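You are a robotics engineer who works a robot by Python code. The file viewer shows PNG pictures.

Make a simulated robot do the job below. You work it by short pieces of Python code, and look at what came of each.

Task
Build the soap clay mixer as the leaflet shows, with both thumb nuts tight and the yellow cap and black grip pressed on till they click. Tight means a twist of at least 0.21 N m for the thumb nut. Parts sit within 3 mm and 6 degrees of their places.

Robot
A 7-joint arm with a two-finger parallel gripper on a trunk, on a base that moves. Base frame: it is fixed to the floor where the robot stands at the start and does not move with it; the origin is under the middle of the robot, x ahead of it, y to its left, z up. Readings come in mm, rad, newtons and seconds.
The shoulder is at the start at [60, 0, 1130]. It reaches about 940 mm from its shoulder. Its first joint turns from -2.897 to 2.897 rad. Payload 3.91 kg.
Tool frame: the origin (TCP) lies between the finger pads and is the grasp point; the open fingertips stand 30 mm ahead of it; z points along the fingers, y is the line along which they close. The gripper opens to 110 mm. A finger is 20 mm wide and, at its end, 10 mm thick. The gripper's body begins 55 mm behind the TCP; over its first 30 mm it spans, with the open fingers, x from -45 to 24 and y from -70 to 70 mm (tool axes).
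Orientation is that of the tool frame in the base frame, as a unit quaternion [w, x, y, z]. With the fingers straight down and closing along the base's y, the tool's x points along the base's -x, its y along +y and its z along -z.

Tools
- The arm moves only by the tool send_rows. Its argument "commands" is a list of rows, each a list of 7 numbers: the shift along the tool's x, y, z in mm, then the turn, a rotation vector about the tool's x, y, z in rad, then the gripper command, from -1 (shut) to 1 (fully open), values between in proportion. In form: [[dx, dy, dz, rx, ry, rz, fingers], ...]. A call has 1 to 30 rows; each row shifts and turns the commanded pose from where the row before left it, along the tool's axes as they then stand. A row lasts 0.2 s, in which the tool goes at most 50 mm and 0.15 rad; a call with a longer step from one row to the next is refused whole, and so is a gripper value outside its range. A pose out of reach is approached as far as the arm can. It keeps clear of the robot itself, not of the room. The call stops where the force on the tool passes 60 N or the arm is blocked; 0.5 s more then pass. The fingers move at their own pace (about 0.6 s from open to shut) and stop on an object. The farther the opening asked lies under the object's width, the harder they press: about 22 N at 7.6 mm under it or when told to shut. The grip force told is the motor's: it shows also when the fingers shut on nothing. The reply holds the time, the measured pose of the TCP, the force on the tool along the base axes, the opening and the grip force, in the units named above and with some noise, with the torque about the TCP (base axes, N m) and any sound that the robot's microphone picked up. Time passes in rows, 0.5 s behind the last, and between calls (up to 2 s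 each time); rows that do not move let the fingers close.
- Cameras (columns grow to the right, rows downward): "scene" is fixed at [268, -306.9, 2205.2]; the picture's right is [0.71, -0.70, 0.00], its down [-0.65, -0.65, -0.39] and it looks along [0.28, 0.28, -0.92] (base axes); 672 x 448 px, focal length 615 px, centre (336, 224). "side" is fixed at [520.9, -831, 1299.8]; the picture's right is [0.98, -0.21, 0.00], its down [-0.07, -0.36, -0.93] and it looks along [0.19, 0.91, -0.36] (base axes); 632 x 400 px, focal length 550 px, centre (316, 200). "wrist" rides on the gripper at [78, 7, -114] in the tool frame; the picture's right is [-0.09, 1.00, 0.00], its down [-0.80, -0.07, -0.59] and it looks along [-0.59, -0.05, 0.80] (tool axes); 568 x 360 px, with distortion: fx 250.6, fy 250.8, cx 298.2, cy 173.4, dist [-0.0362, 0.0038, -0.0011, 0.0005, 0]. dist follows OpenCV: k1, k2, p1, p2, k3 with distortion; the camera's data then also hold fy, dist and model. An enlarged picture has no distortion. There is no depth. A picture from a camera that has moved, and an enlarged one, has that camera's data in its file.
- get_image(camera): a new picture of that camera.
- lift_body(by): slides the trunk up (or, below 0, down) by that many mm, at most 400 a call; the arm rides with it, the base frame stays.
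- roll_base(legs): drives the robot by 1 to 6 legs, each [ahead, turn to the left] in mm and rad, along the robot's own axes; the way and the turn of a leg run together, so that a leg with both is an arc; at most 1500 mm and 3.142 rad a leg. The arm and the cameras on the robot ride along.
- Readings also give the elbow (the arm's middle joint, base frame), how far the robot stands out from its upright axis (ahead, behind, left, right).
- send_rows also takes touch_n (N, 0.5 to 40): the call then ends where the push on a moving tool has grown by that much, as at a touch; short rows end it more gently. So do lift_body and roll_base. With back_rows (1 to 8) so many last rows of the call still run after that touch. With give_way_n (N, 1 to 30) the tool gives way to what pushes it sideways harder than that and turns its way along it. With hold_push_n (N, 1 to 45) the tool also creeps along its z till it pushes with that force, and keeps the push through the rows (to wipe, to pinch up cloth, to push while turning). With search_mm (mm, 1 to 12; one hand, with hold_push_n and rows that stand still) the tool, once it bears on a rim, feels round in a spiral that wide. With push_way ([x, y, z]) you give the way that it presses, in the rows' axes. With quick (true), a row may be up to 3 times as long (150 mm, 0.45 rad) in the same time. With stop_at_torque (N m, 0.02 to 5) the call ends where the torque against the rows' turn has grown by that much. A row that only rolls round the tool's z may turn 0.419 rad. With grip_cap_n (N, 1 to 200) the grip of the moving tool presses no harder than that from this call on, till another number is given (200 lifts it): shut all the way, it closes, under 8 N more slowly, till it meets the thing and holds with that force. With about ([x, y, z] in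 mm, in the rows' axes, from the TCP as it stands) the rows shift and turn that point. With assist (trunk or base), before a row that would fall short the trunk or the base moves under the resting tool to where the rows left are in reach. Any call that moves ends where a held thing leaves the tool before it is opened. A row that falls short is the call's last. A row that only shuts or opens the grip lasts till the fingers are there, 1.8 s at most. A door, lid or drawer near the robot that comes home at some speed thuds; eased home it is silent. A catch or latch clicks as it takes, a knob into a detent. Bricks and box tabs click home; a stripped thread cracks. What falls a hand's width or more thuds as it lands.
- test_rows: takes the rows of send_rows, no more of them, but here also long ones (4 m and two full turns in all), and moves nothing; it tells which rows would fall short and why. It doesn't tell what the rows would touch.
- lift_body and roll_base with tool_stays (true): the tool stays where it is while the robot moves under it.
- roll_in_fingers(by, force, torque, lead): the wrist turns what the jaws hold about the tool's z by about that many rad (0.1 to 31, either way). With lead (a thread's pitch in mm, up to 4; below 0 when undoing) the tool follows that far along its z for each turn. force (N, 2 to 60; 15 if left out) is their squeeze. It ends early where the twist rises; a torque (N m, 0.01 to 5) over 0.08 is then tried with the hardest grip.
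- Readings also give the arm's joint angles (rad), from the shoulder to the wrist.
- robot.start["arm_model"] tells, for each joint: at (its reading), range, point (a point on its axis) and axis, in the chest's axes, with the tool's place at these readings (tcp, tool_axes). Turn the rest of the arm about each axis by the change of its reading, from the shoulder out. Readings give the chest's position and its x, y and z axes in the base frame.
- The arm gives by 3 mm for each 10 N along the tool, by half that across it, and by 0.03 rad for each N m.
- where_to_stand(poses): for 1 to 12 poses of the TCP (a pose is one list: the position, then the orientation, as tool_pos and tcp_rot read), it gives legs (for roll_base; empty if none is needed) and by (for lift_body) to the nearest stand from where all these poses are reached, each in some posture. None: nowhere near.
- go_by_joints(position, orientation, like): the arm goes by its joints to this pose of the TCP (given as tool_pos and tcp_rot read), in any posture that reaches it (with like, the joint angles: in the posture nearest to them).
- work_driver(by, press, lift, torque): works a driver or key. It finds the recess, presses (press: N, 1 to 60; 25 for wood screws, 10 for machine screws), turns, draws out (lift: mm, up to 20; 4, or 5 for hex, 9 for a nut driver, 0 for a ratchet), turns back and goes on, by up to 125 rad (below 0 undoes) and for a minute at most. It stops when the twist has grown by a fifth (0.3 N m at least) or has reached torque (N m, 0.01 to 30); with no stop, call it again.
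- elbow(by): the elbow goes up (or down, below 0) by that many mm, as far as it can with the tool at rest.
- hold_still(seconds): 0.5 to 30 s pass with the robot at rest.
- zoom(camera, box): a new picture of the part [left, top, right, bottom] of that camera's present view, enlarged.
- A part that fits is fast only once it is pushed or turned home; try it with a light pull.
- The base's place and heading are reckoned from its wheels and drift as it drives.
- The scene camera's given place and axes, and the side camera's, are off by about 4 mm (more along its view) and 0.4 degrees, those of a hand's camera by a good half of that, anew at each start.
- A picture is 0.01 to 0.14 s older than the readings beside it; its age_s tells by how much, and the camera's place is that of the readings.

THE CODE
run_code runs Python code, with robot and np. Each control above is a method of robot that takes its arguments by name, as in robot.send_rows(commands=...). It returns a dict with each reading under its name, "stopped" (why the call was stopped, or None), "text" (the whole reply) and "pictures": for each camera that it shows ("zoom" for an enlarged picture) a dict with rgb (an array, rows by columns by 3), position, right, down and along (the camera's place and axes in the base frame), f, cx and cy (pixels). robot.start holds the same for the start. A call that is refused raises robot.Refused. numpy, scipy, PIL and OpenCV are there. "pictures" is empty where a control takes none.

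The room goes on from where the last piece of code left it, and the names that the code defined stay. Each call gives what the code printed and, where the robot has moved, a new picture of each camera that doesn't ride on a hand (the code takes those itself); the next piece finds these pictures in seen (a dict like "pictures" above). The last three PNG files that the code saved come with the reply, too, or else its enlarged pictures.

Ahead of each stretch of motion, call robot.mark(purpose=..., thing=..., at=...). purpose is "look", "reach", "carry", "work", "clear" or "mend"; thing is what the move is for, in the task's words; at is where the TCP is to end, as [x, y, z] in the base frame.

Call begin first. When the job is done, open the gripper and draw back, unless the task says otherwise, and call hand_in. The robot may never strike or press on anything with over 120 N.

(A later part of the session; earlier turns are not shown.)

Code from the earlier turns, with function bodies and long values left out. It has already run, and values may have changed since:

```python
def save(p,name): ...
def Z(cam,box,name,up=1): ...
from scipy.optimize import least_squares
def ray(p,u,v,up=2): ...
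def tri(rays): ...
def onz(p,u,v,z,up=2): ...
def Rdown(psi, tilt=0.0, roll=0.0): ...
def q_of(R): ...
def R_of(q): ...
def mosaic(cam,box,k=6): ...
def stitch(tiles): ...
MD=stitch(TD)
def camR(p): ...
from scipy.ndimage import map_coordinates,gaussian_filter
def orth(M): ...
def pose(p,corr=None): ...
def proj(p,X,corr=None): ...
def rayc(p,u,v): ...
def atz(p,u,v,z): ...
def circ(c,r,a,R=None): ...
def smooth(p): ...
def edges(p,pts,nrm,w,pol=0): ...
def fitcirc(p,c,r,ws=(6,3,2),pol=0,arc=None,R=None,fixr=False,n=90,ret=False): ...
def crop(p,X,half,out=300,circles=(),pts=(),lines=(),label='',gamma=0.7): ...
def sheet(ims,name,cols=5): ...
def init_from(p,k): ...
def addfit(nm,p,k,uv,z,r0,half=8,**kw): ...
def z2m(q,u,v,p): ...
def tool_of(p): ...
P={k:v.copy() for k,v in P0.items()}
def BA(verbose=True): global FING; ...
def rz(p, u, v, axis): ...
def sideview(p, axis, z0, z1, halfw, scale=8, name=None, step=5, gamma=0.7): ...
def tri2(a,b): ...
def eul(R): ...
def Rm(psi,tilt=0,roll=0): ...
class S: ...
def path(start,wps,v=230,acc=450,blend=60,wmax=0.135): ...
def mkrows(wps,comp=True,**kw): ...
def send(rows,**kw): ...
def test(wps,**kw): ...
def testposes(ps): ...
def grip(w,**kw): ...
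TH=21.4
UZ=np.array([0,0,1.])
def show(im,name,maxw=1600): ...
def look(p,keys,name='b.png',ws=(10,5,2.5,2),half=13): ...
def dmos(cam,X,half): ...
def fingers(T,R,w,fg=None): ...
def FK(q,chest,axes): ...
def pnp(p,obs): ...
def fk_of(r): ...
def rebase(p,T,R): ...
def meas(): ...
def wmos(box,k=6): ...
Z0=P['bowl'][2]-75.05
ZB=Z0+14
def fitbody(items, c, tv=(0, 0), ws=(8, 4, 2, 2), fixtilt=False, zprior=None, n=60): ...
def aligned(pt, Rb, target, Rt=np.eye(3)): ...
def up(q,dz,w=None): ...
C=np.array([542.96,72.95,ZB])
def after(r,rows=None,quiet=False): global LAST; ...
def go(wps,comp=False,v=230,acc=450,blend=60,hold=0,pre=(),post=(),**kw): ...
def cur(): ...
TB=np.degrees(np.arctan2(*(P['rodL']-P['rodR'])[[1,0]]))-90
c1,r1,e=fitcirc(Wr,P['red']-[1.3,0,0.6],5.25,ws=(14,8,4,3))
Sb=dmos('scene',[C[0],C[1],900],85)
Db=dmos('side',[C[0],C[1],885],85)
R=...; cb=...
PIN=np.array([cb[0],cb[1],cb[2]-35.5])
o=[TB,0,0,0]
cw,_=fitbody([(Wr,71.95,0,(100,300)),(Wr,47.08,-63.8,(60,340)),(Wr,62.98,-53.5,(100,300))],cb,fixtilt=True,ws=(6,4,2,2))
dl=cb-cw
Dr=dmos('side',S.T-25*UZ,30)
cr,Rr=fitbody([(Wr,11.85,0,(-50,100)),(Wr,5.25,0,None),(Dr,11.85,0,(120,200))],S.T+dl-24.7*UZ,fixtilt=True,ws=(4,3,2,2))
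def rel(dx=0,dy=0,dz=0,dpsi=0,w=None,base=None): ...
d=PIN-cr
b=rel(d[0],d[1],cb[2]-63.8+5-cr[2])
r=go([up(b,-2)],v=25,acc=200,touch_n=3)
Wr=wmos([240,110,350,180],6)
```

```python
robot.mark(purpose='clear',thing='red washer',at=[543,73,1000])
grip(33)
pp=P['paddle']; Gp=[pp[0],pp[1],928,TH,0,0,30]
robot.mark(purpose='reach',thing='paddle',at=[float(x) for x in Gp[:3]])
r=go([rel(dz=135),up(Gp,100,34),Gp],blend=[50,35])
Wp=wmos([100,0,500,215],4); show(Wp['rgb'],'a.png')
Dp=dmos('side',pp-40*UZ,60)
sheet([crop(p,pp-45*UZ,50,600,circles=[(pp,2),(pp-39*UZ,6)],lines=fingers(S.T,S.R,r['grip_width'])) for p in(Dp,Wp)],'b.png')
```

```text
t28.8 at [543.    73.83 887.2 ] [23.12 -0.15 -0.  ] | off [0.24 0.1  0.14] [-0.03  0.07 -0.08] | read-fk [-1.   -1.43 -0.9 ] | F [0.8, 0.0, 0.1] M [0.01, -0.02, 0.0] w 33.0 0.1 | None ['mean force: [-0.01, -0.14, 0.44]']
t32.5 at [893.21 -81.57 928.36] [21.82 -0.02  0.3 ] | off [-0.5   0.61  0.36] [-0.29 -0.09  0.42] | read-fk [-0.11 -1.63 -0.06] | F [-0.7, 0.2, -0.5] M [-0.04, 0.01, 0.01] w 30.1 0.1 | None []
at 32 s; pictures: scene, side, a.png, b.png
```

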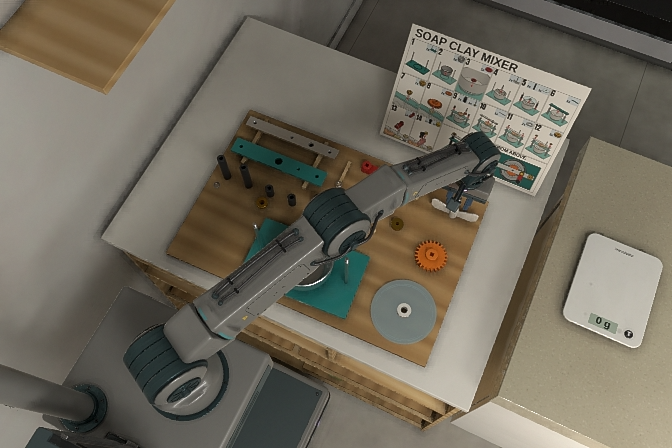

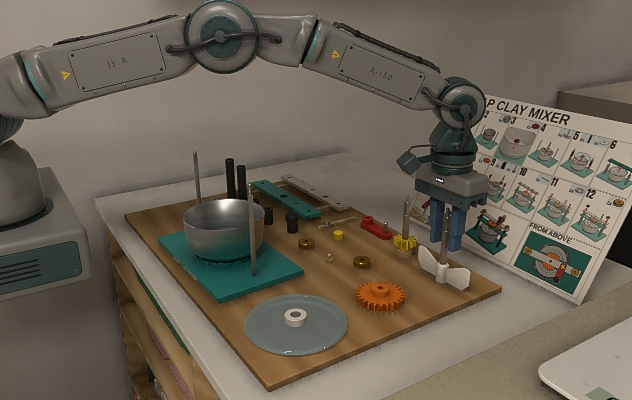

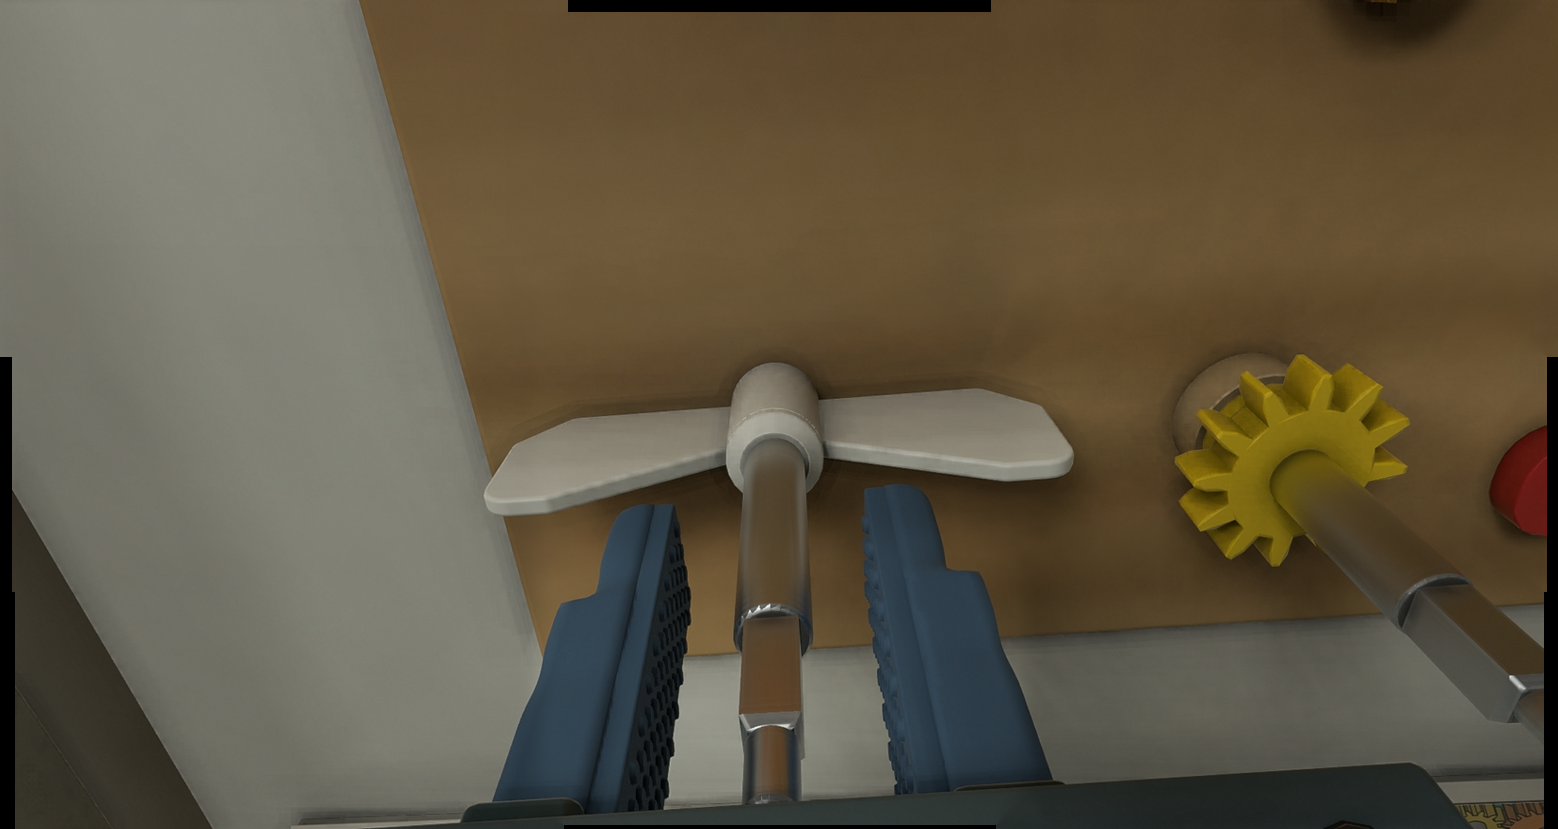

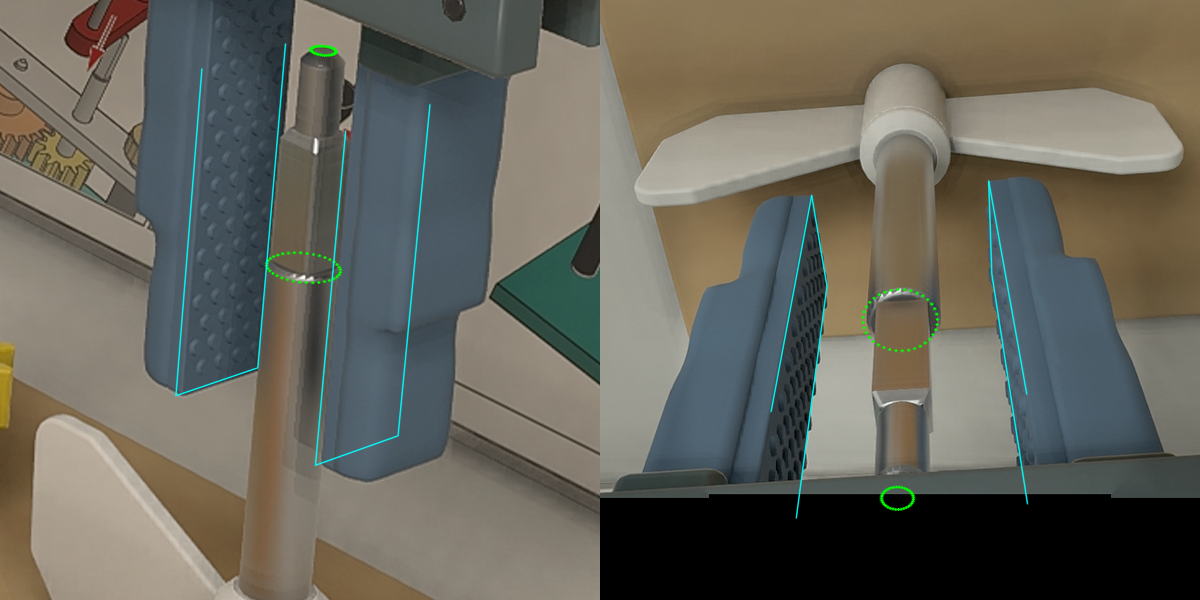

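```python
r=grip(0)
hb=S.cT[2]-Z0   # TCP above paddle bottom
robot.mark(purpose='carry',thing='paddle',at=[float(PIN[0]),float(PIN[1]),float(863.3+hb)])
r=go([rel(dz=95),[700,50,945+hb,TB,0,0,0],[PIN[0],PIN[1],945+hb,TB,0,0,0],[PIN[0],PIN[1],905+hb,TB,0,0,0]],blend=[45,60,25],hold=1)
Wp=wmos([150,0,450,215],5); show(Wp['rgb'],'a.png')
Dp=dmos('side',[S.T+30*UZ,S.T-110*UZ],60); show(Dp['rgb'],'b.png')
```

```text
t33.0 at [893.43 -81.47 927.69] [21.72 -0.02  0.31] | off [-0.15  0.56 -0.4 ] [-0.24 -0.08  0.23] | read-fk [-0.23 -1.43  0.71] | F [-0.1, -0.3, 1.3] M [-0.01, 0.0, 0.03] w 11.4 21.9 | None ['mean force: [-0.17, 0.01, 0.29]']
t36.3 at [ 543.3    73.68 1000.18] [22.91  0.31 -0.05] | off [-0.16  0.74 -0.07] [ 0.17 -0.27 -0.31] | read-fk [-0.9  -0.78 -0.08] | F [0.2, -0.4, -0.7] M [0.01, 0.03, -0.02] w 11.4 21.7 | None []
at 36 s; pictures: scene, side, a.png, b.png
```

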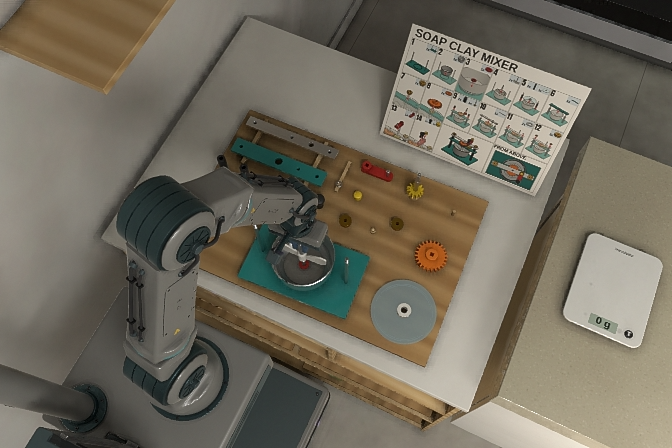

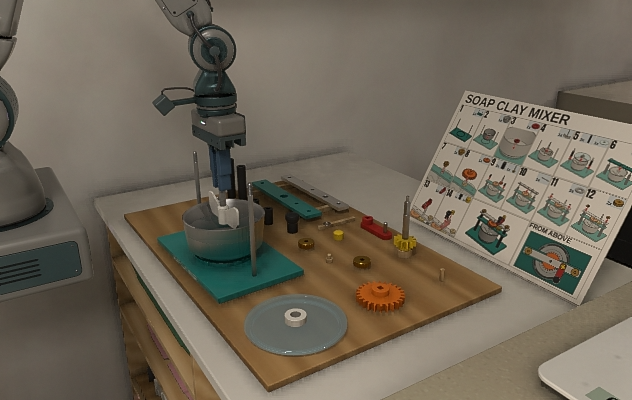

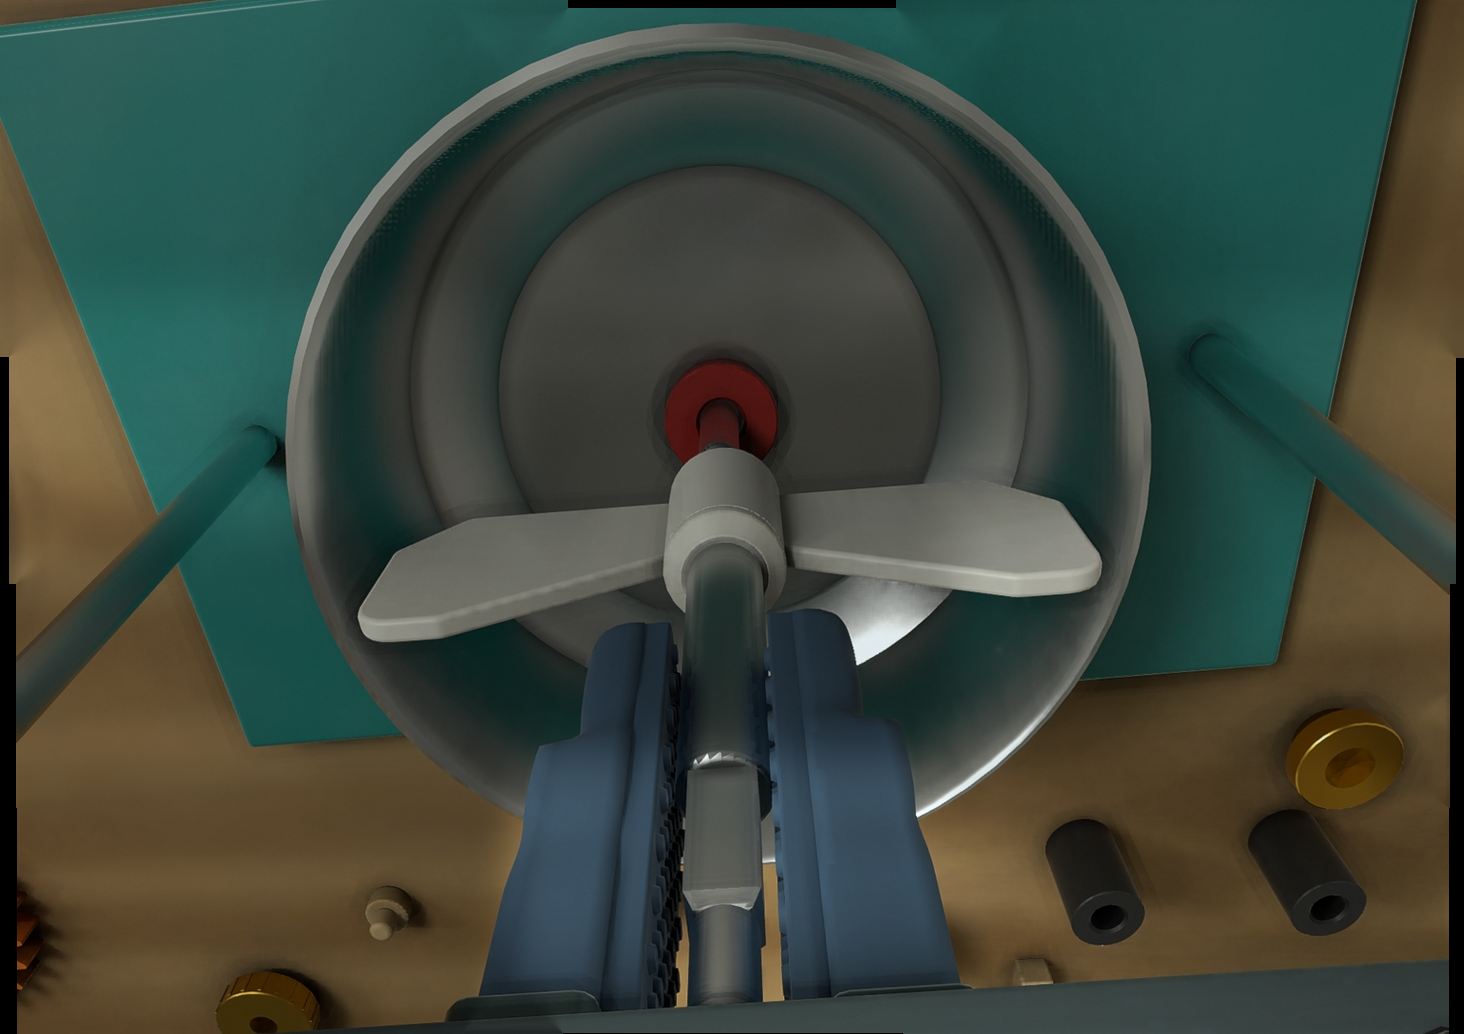

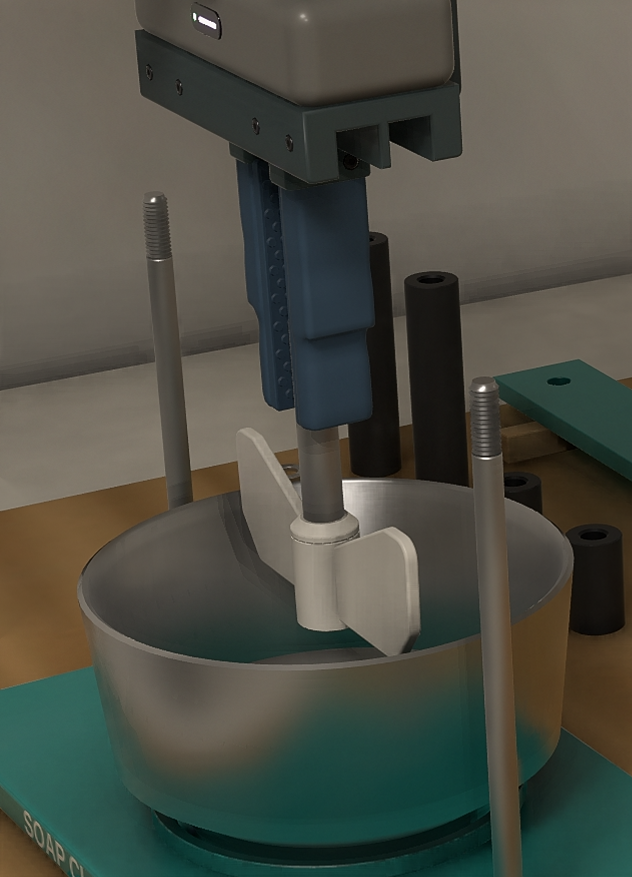

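```python
def bowlfix(p):
    cw,_=fitbody([(p,71.95,0,(100,300)),(p,47.08,-63.8,(110,300)),(p,62.98,-53.5,(110,300))],cb,fixtilt=True,ws=(6,4,2,2)); dl=cb-cw; print('true - fk',dl,'true - cmd',S.T+dl-S.cT); p['position']=p['position']+dl; return dl
dl=bowlfix(Wp)
ch,Rr=fitbody([(Wp,10,0,(130,276)),(Dp,10,0,(185,300))],S.T+dl-hb*UZ,fixtilt=True,ws=(4,3,2,2))
print(ch-PIN)
sheet([crop(p,ch+10*UZ,25,500,circles=[(ch,10),(ch+26*UZ,10),(ch+32*UZ,6)]) for p in(Dp,Wp)]+[crop(MD,pp-122*UZ,25,500,circles=[(pp-132.2*UZ,10),(pp-106.2*UZ,10)])],'b.png')
```

```text
body [542.9  72.6 921.6] tilt deg [0. 0.] err [0.12, 0.26, 0.94]
true - fk [0.57 0.34 0.47] true - cmd [0.45 0.9  0.42]
body [543.63  74.03 905.43] tilt deg [0. 0.] err [0.03, 0.21]
[ 0.17  1.09 18.86]
at 36 s; pictures: b.png
```

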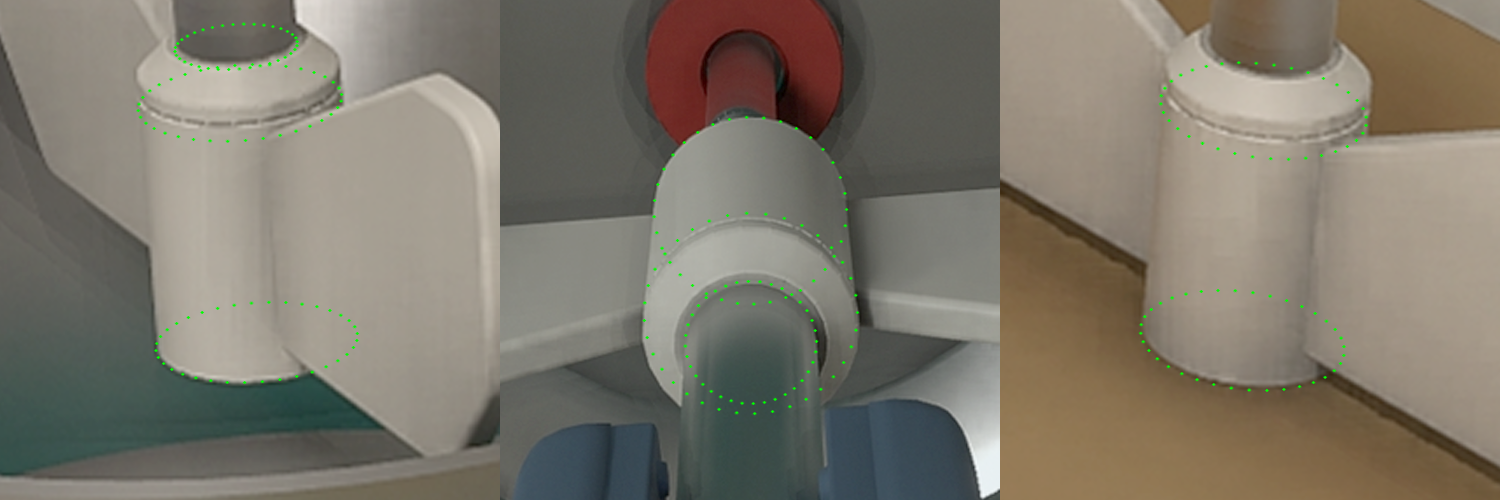

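```python
d=PIN-ch; b=rel(d[0]*0.8,d[1]*0.8,863.3-ch[2])
r=go([up(b,32),up(b,-2)],v=25,acc=200,blend=4,touch_n=5)
print(S.cT-b[:3],S.T-b[:3])
Wp=wmos([200,40,400,190],5); show(Wp['rgb'],'a.png')
```

```text
t38.8 at [543.32  72.04 957.22] [22.9   0.34 -0.02] | off [ 0.03 -0.22  1.13] [ 0.12 -0.25 -0.26] | read-fk [-0.12 -1.14 -2.32] | F [0.4, 1.1, -0.2] M [0.06, -0.04, -0.01] w 11.4 22.2 | None []
[ 0.01 -0.05 -1.72] [ 0.03 -0.22 -0.87]
at 39 s; pictures: scene, side, a.png
```

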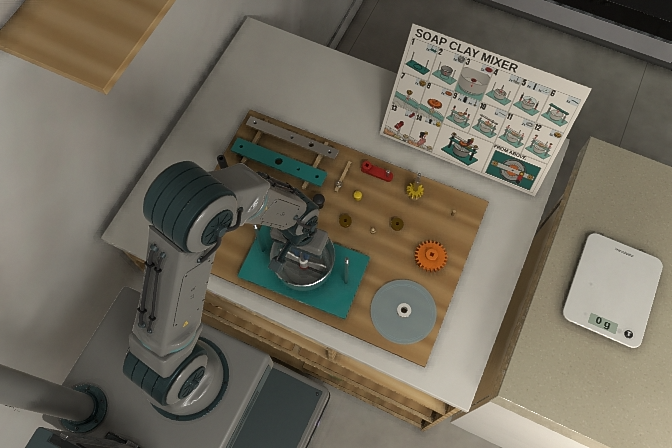

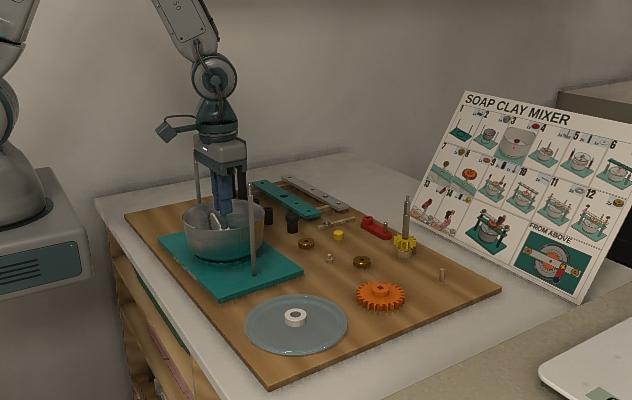

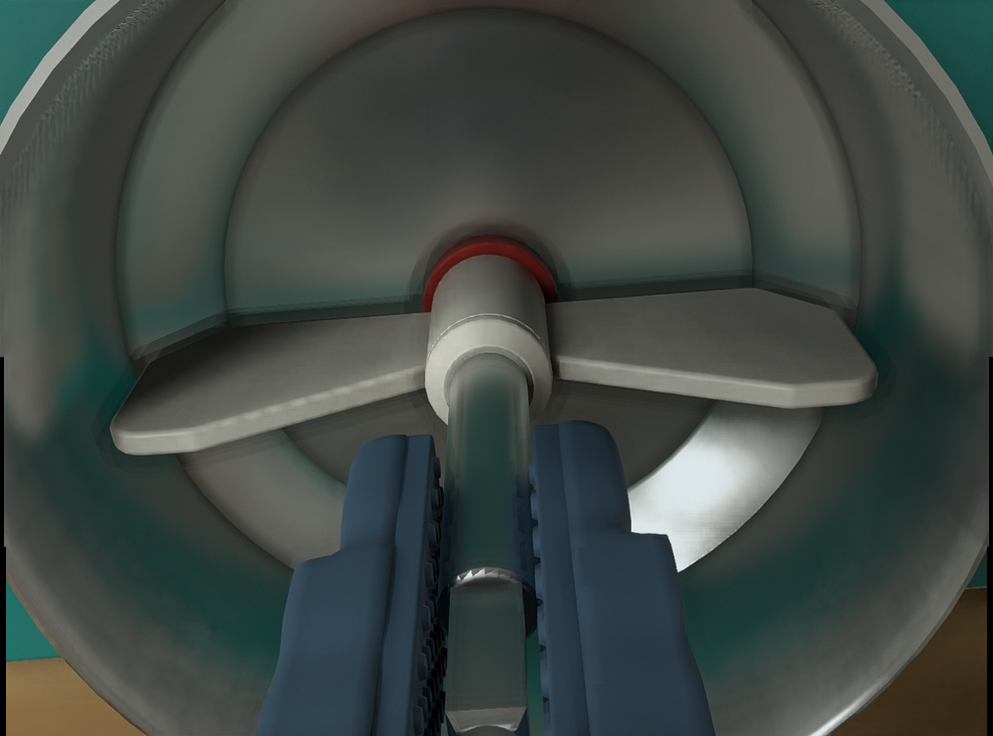

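```python
def silh(p,c,r,z0,z1,w=2.0,n=24,sides=(-1,1),zref=None,name=''):
    o,R=pose(p); d=np.array(c[:2])-o[:2]; D=np.linalg.norm(d); d/=D; e=np.array([d[1],-d[0],0]); zs=np.linspace(z0,z1,n); k=1/np.sqrt(1-(r/D)**2)
    g=smooth(p); s=np.arange(-w,w+1e-6,0.04); out={}
    for sd in sides:
        X=np.array([c[0],c[1],0])+(sd*r*k+s)[None,:,None]*e+zs[:,None,None]*UZ; Q=proj(p,X)
        I=np.stack([map_coordinates(g[...,j],[Q[...,1],Q[...,0]],order=1,mode='nearest') for j in range(3)],-1); I=np.sqrt(I+4)
        G=np.linalg.norm(gaussian_filter(np.gradient(I,axis=1),(0,2.5,0)),axis=-1); out[sd]=s[G.argmax(1)]
    zref=z0 if zref is None else zref
    def res(x): return np.concatenate([out[sd]-(x[0]+x[1]*(zs-zref)/100+sd*x[2]) for sd in sides]+[[x[2]*(0.01 if len(sides)==2 else 10),x[1]*0.05]])
    m=[np.median(out[sd]) for sd in sides]
    f=least_squares(res,[np.mean(m),0,(m[-1]-m[0])/2],loss='cauchy',f_scale=0.12)
    print(name,p['cam'],'off %.2f slope/100 %.2f r %.2f inl %.2f'%(f.x[0],f.x[1],r+f.x[2],(np.abs(f.fun)<0.25).mean()),'dir',e[:2]); return f.x[0],f.x[1],e[:2]
def solve2(*m):
    A=np.array([q[2] for q in m]); return np.linalg.lstsq(A,[q[0] for q in m],rcond=None)[0],np.linalg.lstsq(A,[q[1] for q in m],rcond=None)[0]
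robot.mark(purpose='clear',thing='paddle',at=[543,73,1060])
grip(28)
pl=P['long2']; Gs=[pl[0],pl[1],pl[2]-11+30,TB,0,0,32]
robot.mark(purpose='reach',thing='long spacer',at=[float(x) for x in Gs[:3]])
r=go([rel(dz=105),up(Gs,115,34),Gs],blend=[28,70])
Ws=wmos([200,60,400,215],5)
Ds=dmos('side',pl-20*UZ,50)
sheet([crop(p,pl-10*UZ,35,600,circles=[(pl,10)],lines=fingers(S.T,S.R,r['grip_width'])) for p in(Ds,Ws)],'b.png')
Dp=dmos('side',[[C[0],C[1],1000],[C[0],C[1],900]],30);Sp=dmos('scene',[[C[0],C[1],1000],[C[0],C[1],900]],80)
sheet([crop(p,[PIN[0],PIN[1],950],60,600,circles=[([PIN[0],PIN[1],995.5],2),([PIN[0],PIN[1],956.5],6)]) for p in(Dp,Sp)],'a.png')
```

```text
t39.5 at [542.99  72.59 956.47] [23.23  0.22 -0.05] | off [-0.31  0.39  0.09] [ 0.07 -0.08  0.12] | read-fk [ 0.21 -1.49 -1.77] | F [0.1, 0.5, -0.2] M [0.0, -0.01, 0.0] w 28.5 0.1 | None ['mean force: [-0.2, 0.36, -0.16]']
t42.6 at [594.79 327.6  945.32] [23.03 -0.18 -0.16] | off [-0.31  0.18 -0.36] [ 0.08  0.23 -0.19] | read-fk [-1.19 -0.3   0.38] | F [0.0, -0.3, 0.5] M [-0.06, 0.02, 0.01] w 32.1 0.0 | None []
at 43 s; pictures: scene, side, b.png, a.png
```

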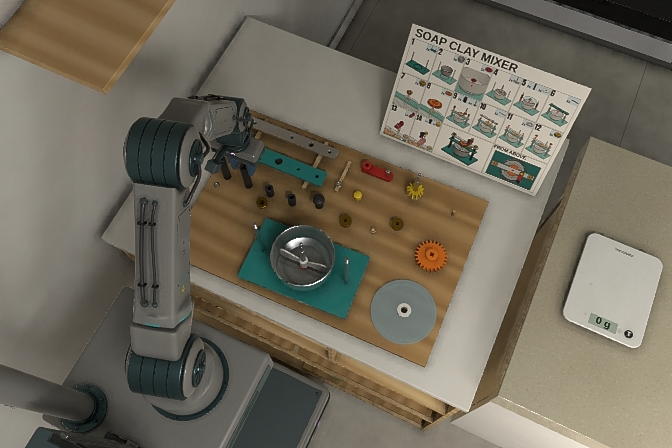

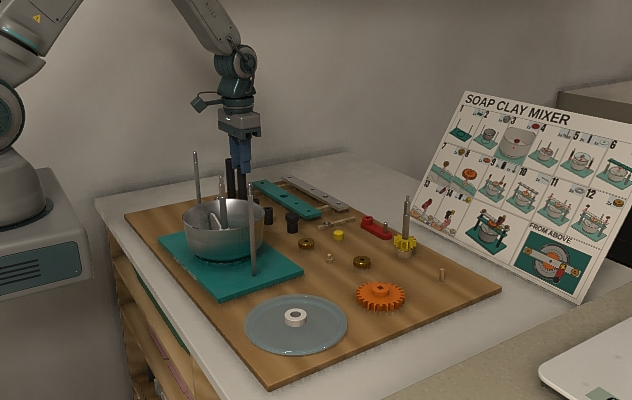

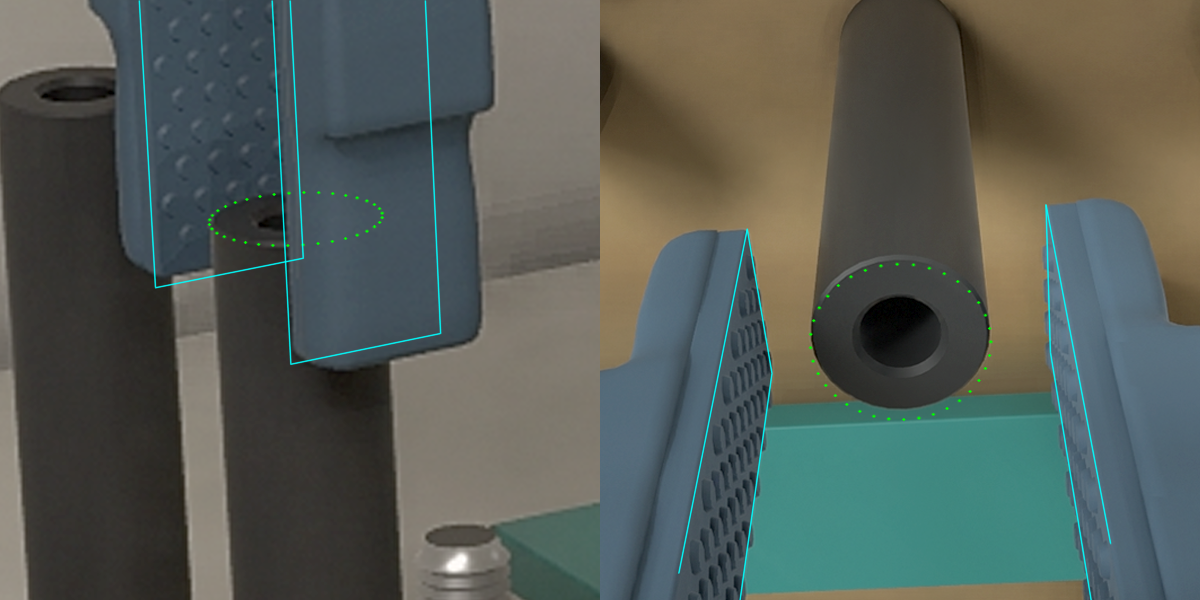

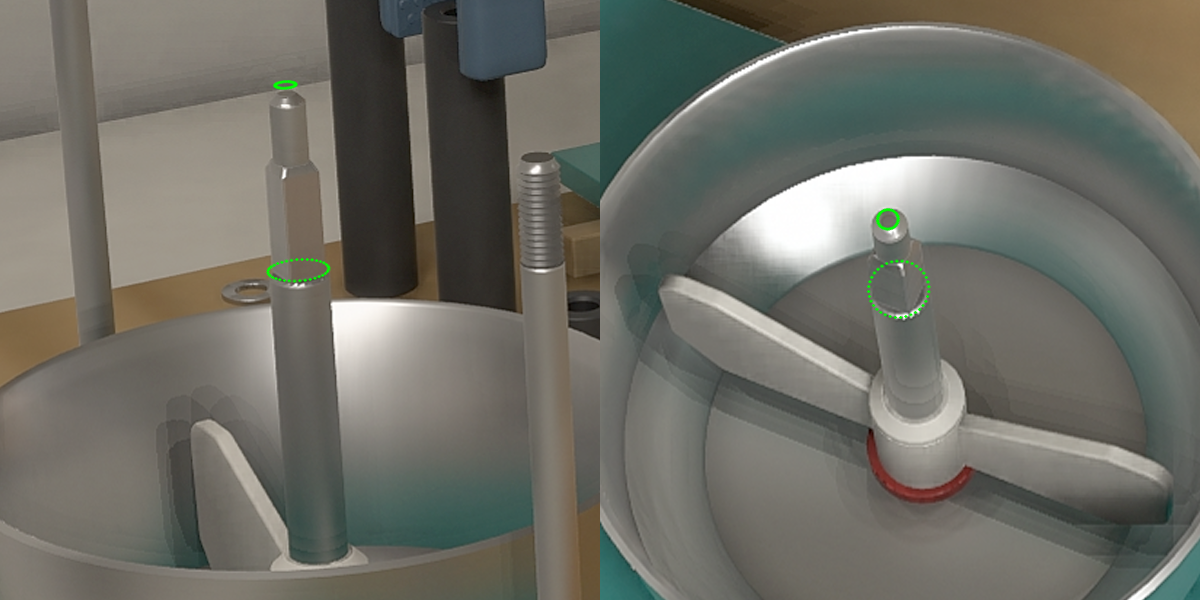

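```python
def spacer_carry(rod,L,via=None,zc=1045):
    global hb
    grip(0); hb=S.cT[2]-Z0
    robot.mark(purpose='carry',thing='long spacer' if L>50 else 'short spacer',at=[float(rod[0]),float(rod[1]),float((ZB if L>50 else ZB+102)+hb)])
    o=[TB,0,0,0]
    return go([[S.cT[0],S.cT[1],zc+hb]+o,[rod[0],rod[1],zc+hb]+o,[rod[0],rod[1],rod[2]+9+hb]+o],blend=[90,18],hold=1)
def spacer_meas(rod,L):
    global Ws,Ds
    bot=S.T-hb*UZ
    Ws=wmos([230,10,370,200],6); Ds=dmos('side',[rod-30*UZ,S.T],25)
    a=silh(Ds,rod,4,rod[2]-45,rod[2]-23,name='rod'); b=silh(Ws,rod,4,rod[2]-110 if L>50 else rod[2]-55,rod[2]-30,zref=rod[2],name='rod')
    s1=silh(Ds,rod,10,bot[2]+2,bot[2]+L-17,w=3,zref=bot[2],name='spacer'); s2=silh(Ws,rod,10,bot[2]+2,bot[2]+L-17,w=3,zref=bot[2],name='spacer')
    d,sl=solve2((s1[0]-a[0],s1[1],s1[2]),(s2[0]-b[0],s2[1],s2[2])); print('spacer bottom - rod',d,'lean per 100',sl)
    c=np.array([rod[0]+d[0],rod[1]+d[1],bot[2]])
    sheet([crop(p,rod+10*UZ,30,600,circles=[(c,10),(rod,3)]) for p in(Ds,Ws)],'a.png'); return d,sl
r=spacer_carry(P['rodL'],94); d,sl=spacer_meas(P['rodL'],94)
```

```text
t43.1 at [594.84 327.67 945.03] [23.03 -0.13 -0.18] | off [-0.18  0.2  -0.56] [ 0.1   0.14 -0.15] | read-fk [-1.44 -0.47  0.37] | F [-0.5, -0.1, -0.2] M [0.0, 0.02, -0.02] w 19.1 22.0 | None ['mean force: [0.07, 0.19, 0.1]']
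t45.7 at [ 503.03  169.1  1132.4 ] [23.12 -0.09 -0.08] | off [ 1.47 -0.54 -0.17] [ 0.03  0.11 -0.1 ] | read-fk [-0.53 -0.3  -0.9 ] | F [0.8, -0.2, -0.1] M [-0.01, -0.02, -0.01] w 19.1 22.1 | None []
rod side off -0.00 slope/100 -0.07 r 3.91 inl 1.00 dir [1.   0.02]
rod wrist off 0.88 slope/100 0.01 r 4.03 inl 0.98 dir [ 0.32 -0.95]
spacer side off 1.31 slope/100 -0.12 r 9.87 inl 1.00 dir [1.   0.02]
spacer wrist off 1.36 slope/100 -0.38 r 9.83 inl 0.86 dir [ 0.32 -0.95]
spacer bottom - rod [ 1.32 -0.05] lean per 100 [-0.13  0.36]
at 46 s; pictures: scene, side, a.png
```

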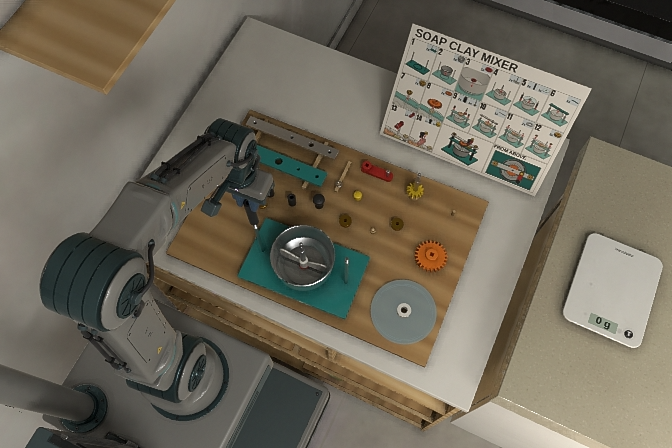

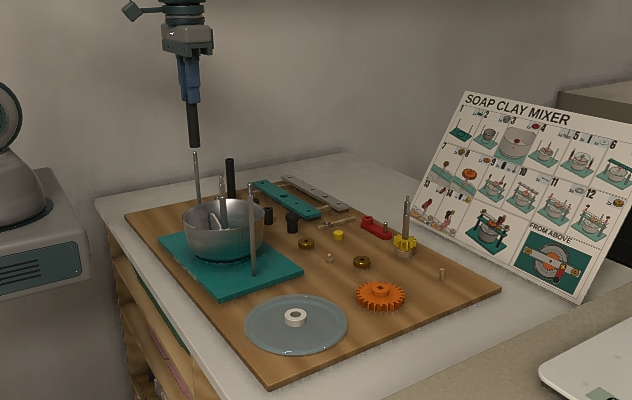

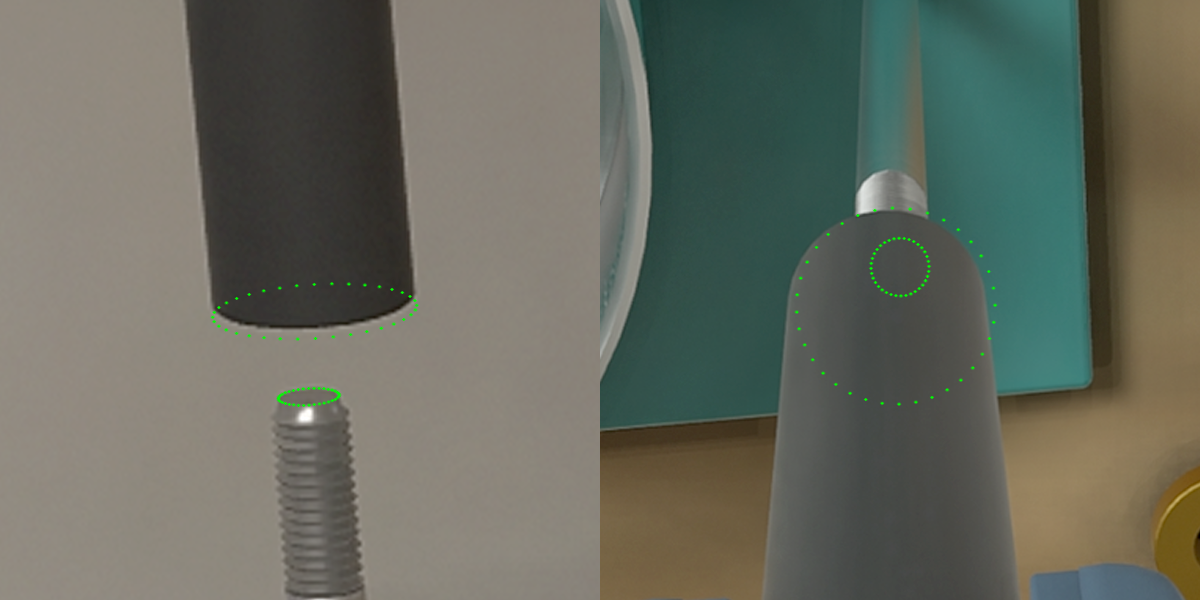

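```python
def spacer_down(rod,d,seat,gain=0.8):
    b=rel(-d[0]*gain,-d[1]*gain); b[2]=rod[2]+hb
    r=go([up(b,3),up(b,-14)],v=25,acc=200,blend=2,touch_n=5)
    if r['stopped']: return r
    b=cur(); b[2]=seat+hb
    r=go([up(b,6)],v=110,acc=300)
    if r['stopped'] or abs(r['ft_force'][2])>6: return r
    r=go([up(b,-2.5)],v=20,acc=200,touch_n=4); print('above seat',S.T[2]-b[2]); return r
r=spacer_down(P['rodL'],d,ZB)
Ds=dmos('side',[P['rodL'],P['rodL']-165*UZ],35); show(Ds['rgb'],'a.png')
```

```text
t47.3 at [ 501.4   168.08 1109.42] [23.06 -0.14 -0.09] | off [ 0.53 -1.47 -0.15] [ 0.02  0.14 -0.14] | read-fk [ 0.    0.82 -0.32] | F [0.8, 0.0, -0.4] M [0.02, 0.0, 0.01] w 19.1 21.5 | None []
t49.3 at [501.04 168.13 963.63] [22.93 -0.33 -0.1 ] | off [ 0.03 -1.05 -1.82] [-0.05  0.29 -0.24] | read-fk [-0.04  1.17  0.17] | F [0.3, 0.0, -0.1] M [-0.02, -0.02, 0.01] w 19.1 21.8 | None []
t50.6 at [501.78 169.17 958.63] [23.04 -0.15 -0.1 ] | off [0.77 0.04 0.  ] [ 0.02  0.11 -0.12] | read-fk [-1.78  0.33  0.47] | F [-0.4, 0.3, 1.5] M [0.01, 0.0, 0.0] w 19.1 22.2 | stopped in row 3: the force on the tool changed by as much as was asked; the commanded pose now lies on the row's line, as far along as the tool got []
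above seat -0.8204916367990336
at 51 s; pictures: scene, side, a.png
```

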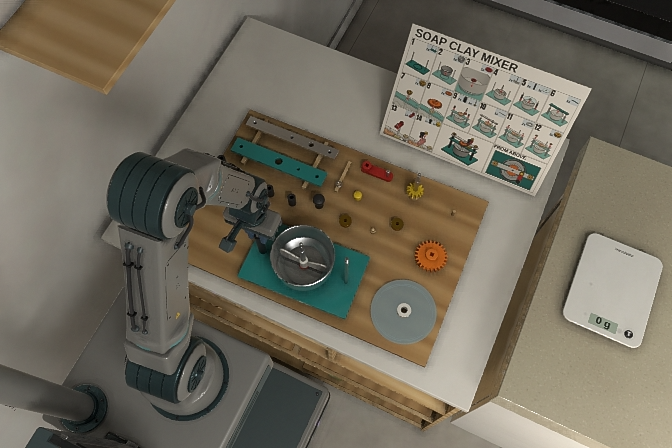

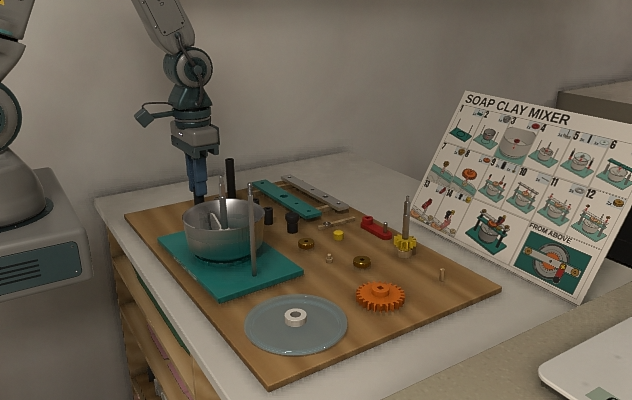

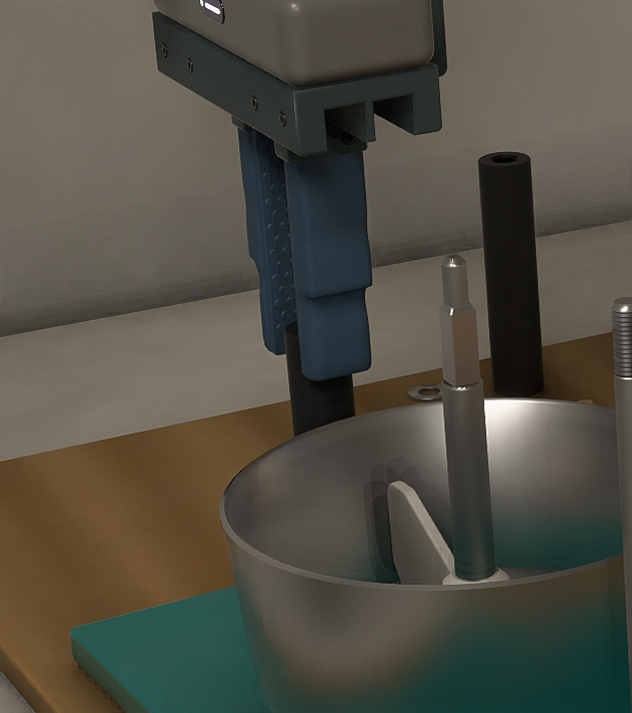

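```python
robot.mark(purpose='clear',thing='long spacer',at=[501,169,1065])
grip(32)
pl=P['long1']; Gs=[pl[0],pl[1],pl[2]-11.5+30,TB,0,0,32]
robot.mark(purpose='reach',thing='long spacer',at=[float(x) for x in Gs[:3]])
r=go([rel(dz=115),up(Gs,90,34),Gs],blend=[30,60],hold=1)
Ws=wmos([240,100,350,200],5); c,r_,e=fitcirc(Ws,pl,10,ws=(14,8,4,2)); dd=S.R.T@(c-S.T); print('in tool',dd,r_,e)
if np.abs(dd[:2]).max()<2.2 and e<0.5:
    r=spacer_carry(P['rodR'],94); d,sl=spacer_meas(P['rodR'],94)
```

```text
t51.2 at [501.47 169.93 958.61] [23.7  -0.16 -0.09] | off [ 0.27  0.79 -0.02] [0.01 0.09 0.56] | read-fk [-1.47 -0.23  0.39] | F [1.2, 0.4, -0.4] M [0.05, -0.03, 0.0] w 32.0 0.1 | None ['mean force: [0.44, 0.06, -0.2]']
t54.3 at [572.89 383.76 944.42] [23.3   0.35 -0.03] | off [-0.57  0.47 -0.76] [ 0.16 -0.31  0.08] | read-fk [-1.79 -0.16  0.58] | F [0.3, 0.6, 0.3] M [-0.03, 0.0, -0.02] w 32.0 0.1 | None []
in tool [ 1.22 -0.98 17.73] 9.782949684733085 0.11270200940281508
t54.9 at [572.6  383.58 944.36] [23.19  0.24  0.01] | off [-0.72  0.17 -0.62] [ 0.05 -0.16 -0.05] | read-fk [-1.5   0.12  0.64] | F [0.4, -1.1, 0.2] M [0.02, -0.01, -0.01] w 19.0 21.6 | None ['mean force: [-0.22, 0.15, 0.27]']
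t58.6 at [ 584.8   -23.04 1133.16] [23.33  0.09  0.13] | off [0.42 0.36 1.17] [-0.09 -0.13  0.11] | read-fk [-1.3   0.04 -0.56] | F [0.5, -0.8, -1.0] M [0.01, -0.04, 0.03] w 19.0 21.8 | None []
rod side off -0.18 slope/100 0.73 r 4.04 inl 0.94 dir [ 1.   -0.08]
rod wrist off 0.32 slope/100 0.00 r 3.98 inl 0.96 dir [ 0.31 -0.95]
spacer side off 0.68 slope/100 -0.08 r 9.86 inl 1.00 dir [ 1.   -0.08]
spacer wrist off 1.13 slope/100 -1.51 r 9.88 inl 0.80 dir [ 0.31 -0.95]
spacer bottom - rod [ 0.81 -0.59] lean per 100 [0.05 1.6 ]
at 59 s; pictures: scene, side, a.png
```

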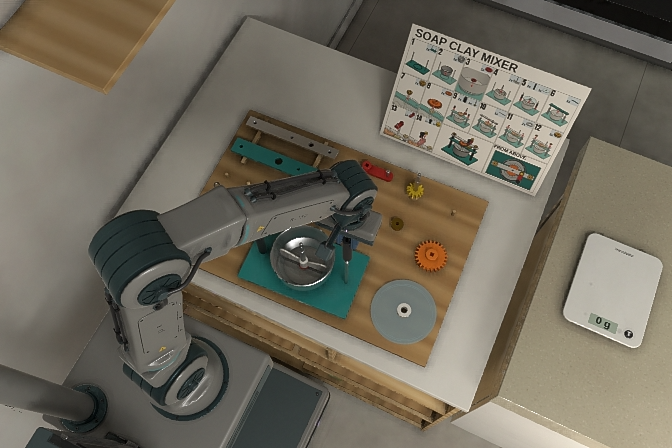

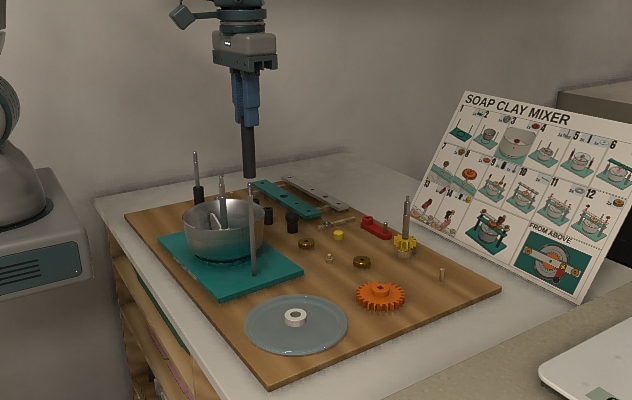

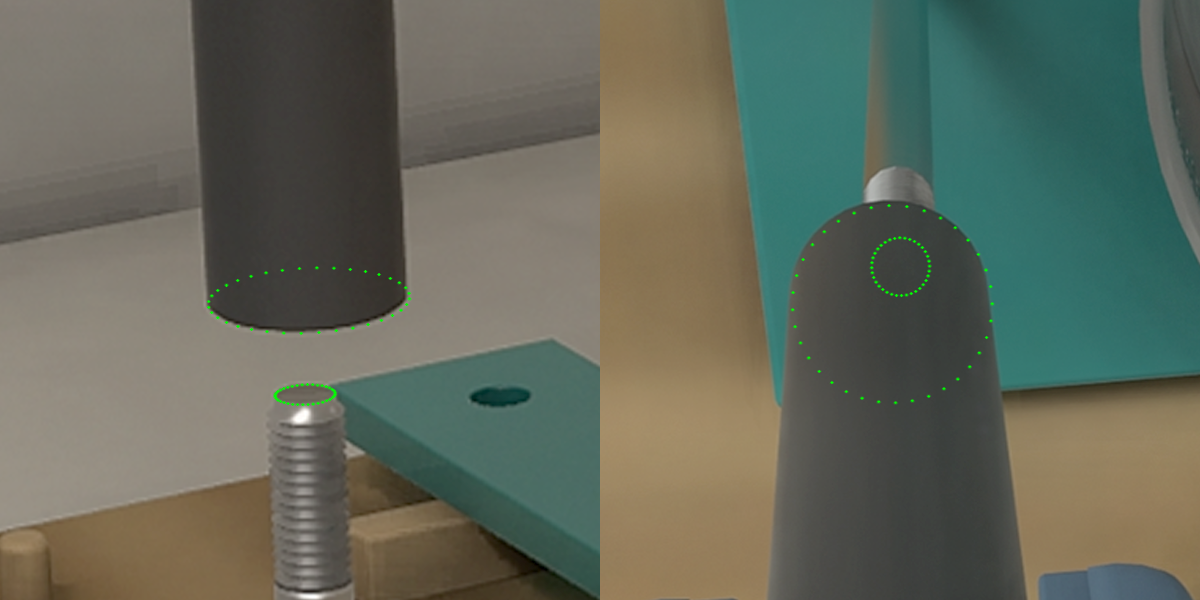

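```python
r=spacer_down(P['rodR'],np.array([0.7,-0.4]),ZB)
Ds=dmos('side',[P['rodR'],P['rodR']-165*UZ],35); show(Ds['rgb'],'a.png')
```

```text
t60.2 at [ 584.42  -22.71 1109.93] [23.18 -0.03  0.04] | off [0.49 0.28 0.94] [-0.03  0.04 -0.07] | read-fk [-0.52  0.21 -1.03] | F [-0.4, 0.3, 0.0] M [-0.01, -0.02, 0.02] w 19.0 22.2 | None []
t62.3 at [584.17 -23.7  964.04] [23.15 -0.13  0.01] | off [ 0.12 -0.78 -0.79] [-0.03  0.13 -0.08] | read-fk [-1.67  1.1   0.56] | F [0.1, -0.2, -0.5] M [-0.04, 0.02, 0.05] w 19.0 21.6 | None []
t63.7 at [584.77 -23.28 958.89] [23.26  0.06  0.14] | off [ 0.71 -0.3  -0.01] [-0.08 -0.1   0.03] | read-fk [-0.57  0.68  0.41] | F [-0.8, -1.7, 0.3] M [0.01, 0.01, 0.0] w 19.0 21.8 | stopped in row 3: the force on the tool changed by as much as was asked; the commanded pose now lies on the row's line, as far along as the tool got []
above seat 0.05706960768213776
at 64 s; pictures: scene, side, a.png
```

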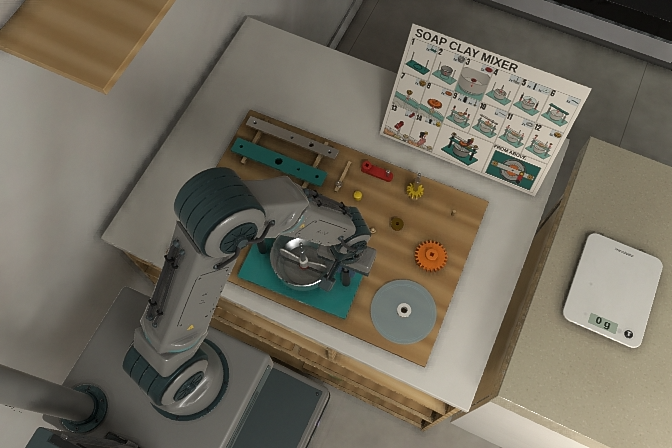

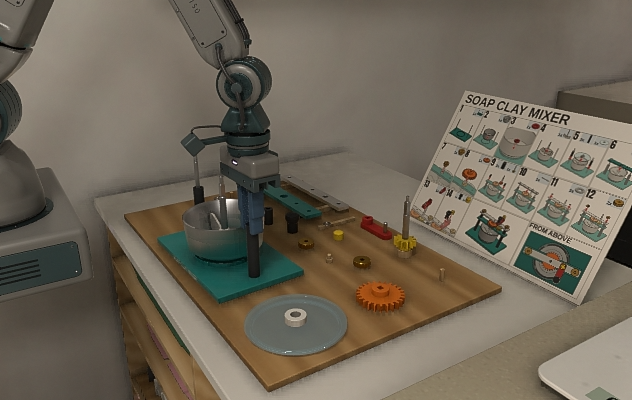

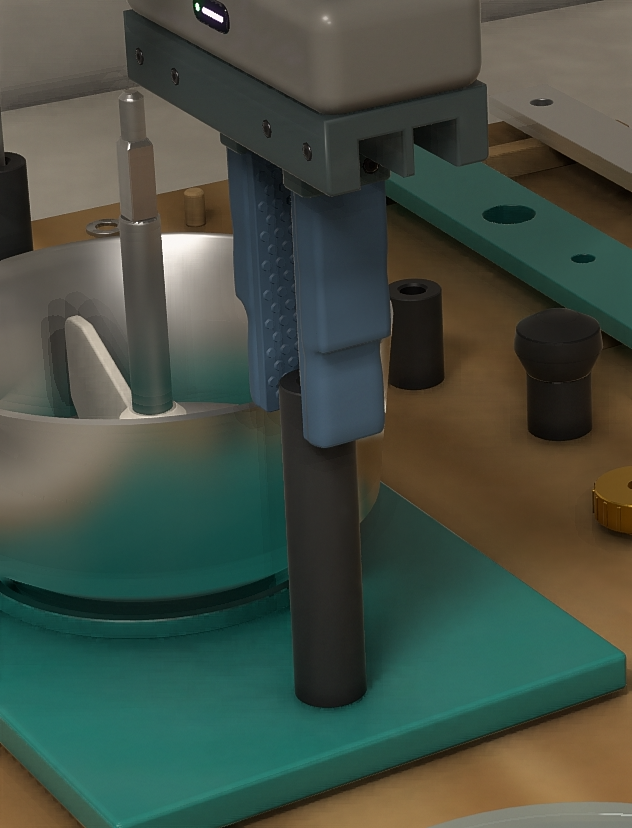

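```python
robot.mark(purpose='clear',thing='long spacer',at=[584,-23,1065])
grip(32)
pl=P['lid']; Gs=[pl[0],pl[1],pl[2]-9.7+30,TB,0,0,44]; print(pl)
robot.mark(purpose='reach',thing='lid',at=[float(x) for x in Gs[:3]])
r=go([rel(dz=113),up(Gs,150,44),Gs],blend=[28,70],hold=1)
Ws=wmos([240,100,350,200],5); c,r_,e=fitcirc(Ws,pl,7.85,ws=(14,8,4,2)); dd=S.R.T@(c-S.T); print('in tool',dd,r_,e)
Ds=dmos('side',pl,40)
sheet([crop(p,pl,35,600,circles=[(pl,7.85)],lines=fingers(S.T,S.R,r['grip_width'])) for p in(Ds,Ws)],'b.png')
```

```text
t64.2 at [583.95 -22.35 959.08] [23.24  0.07  0.13] | off [-0.28  0.71  0.18] [-0.05 -0.08  0.01] | read-fk [-1.75  0.45 -0.18] | F [-0.4, -0.7, -0.2] M [0.02, 0.01, 0.01] w 31.8 0.0 | None ['mean force: [0.11, -0.15, 0.06]']
[ 629.9  -163.18  853.93]
t66.9 at [ 630.49 -162.94  873.04] [23.25  0.17 -0.01] | off [ 0.59  0.25 -1.18] [ 0.08 -0.15  0.03] | read-fk [-1.09  1.34 -0.04] | F [0.7, 0.1, 0.0] M [-0.01, 0.0, -0.02] w 44.0 0.1 | None []
in tool [ 1.77 -0.2  19.11] 7.8444401612286025 0.02288534351234294
at 67 s; pictures: scene, side, b.png
```

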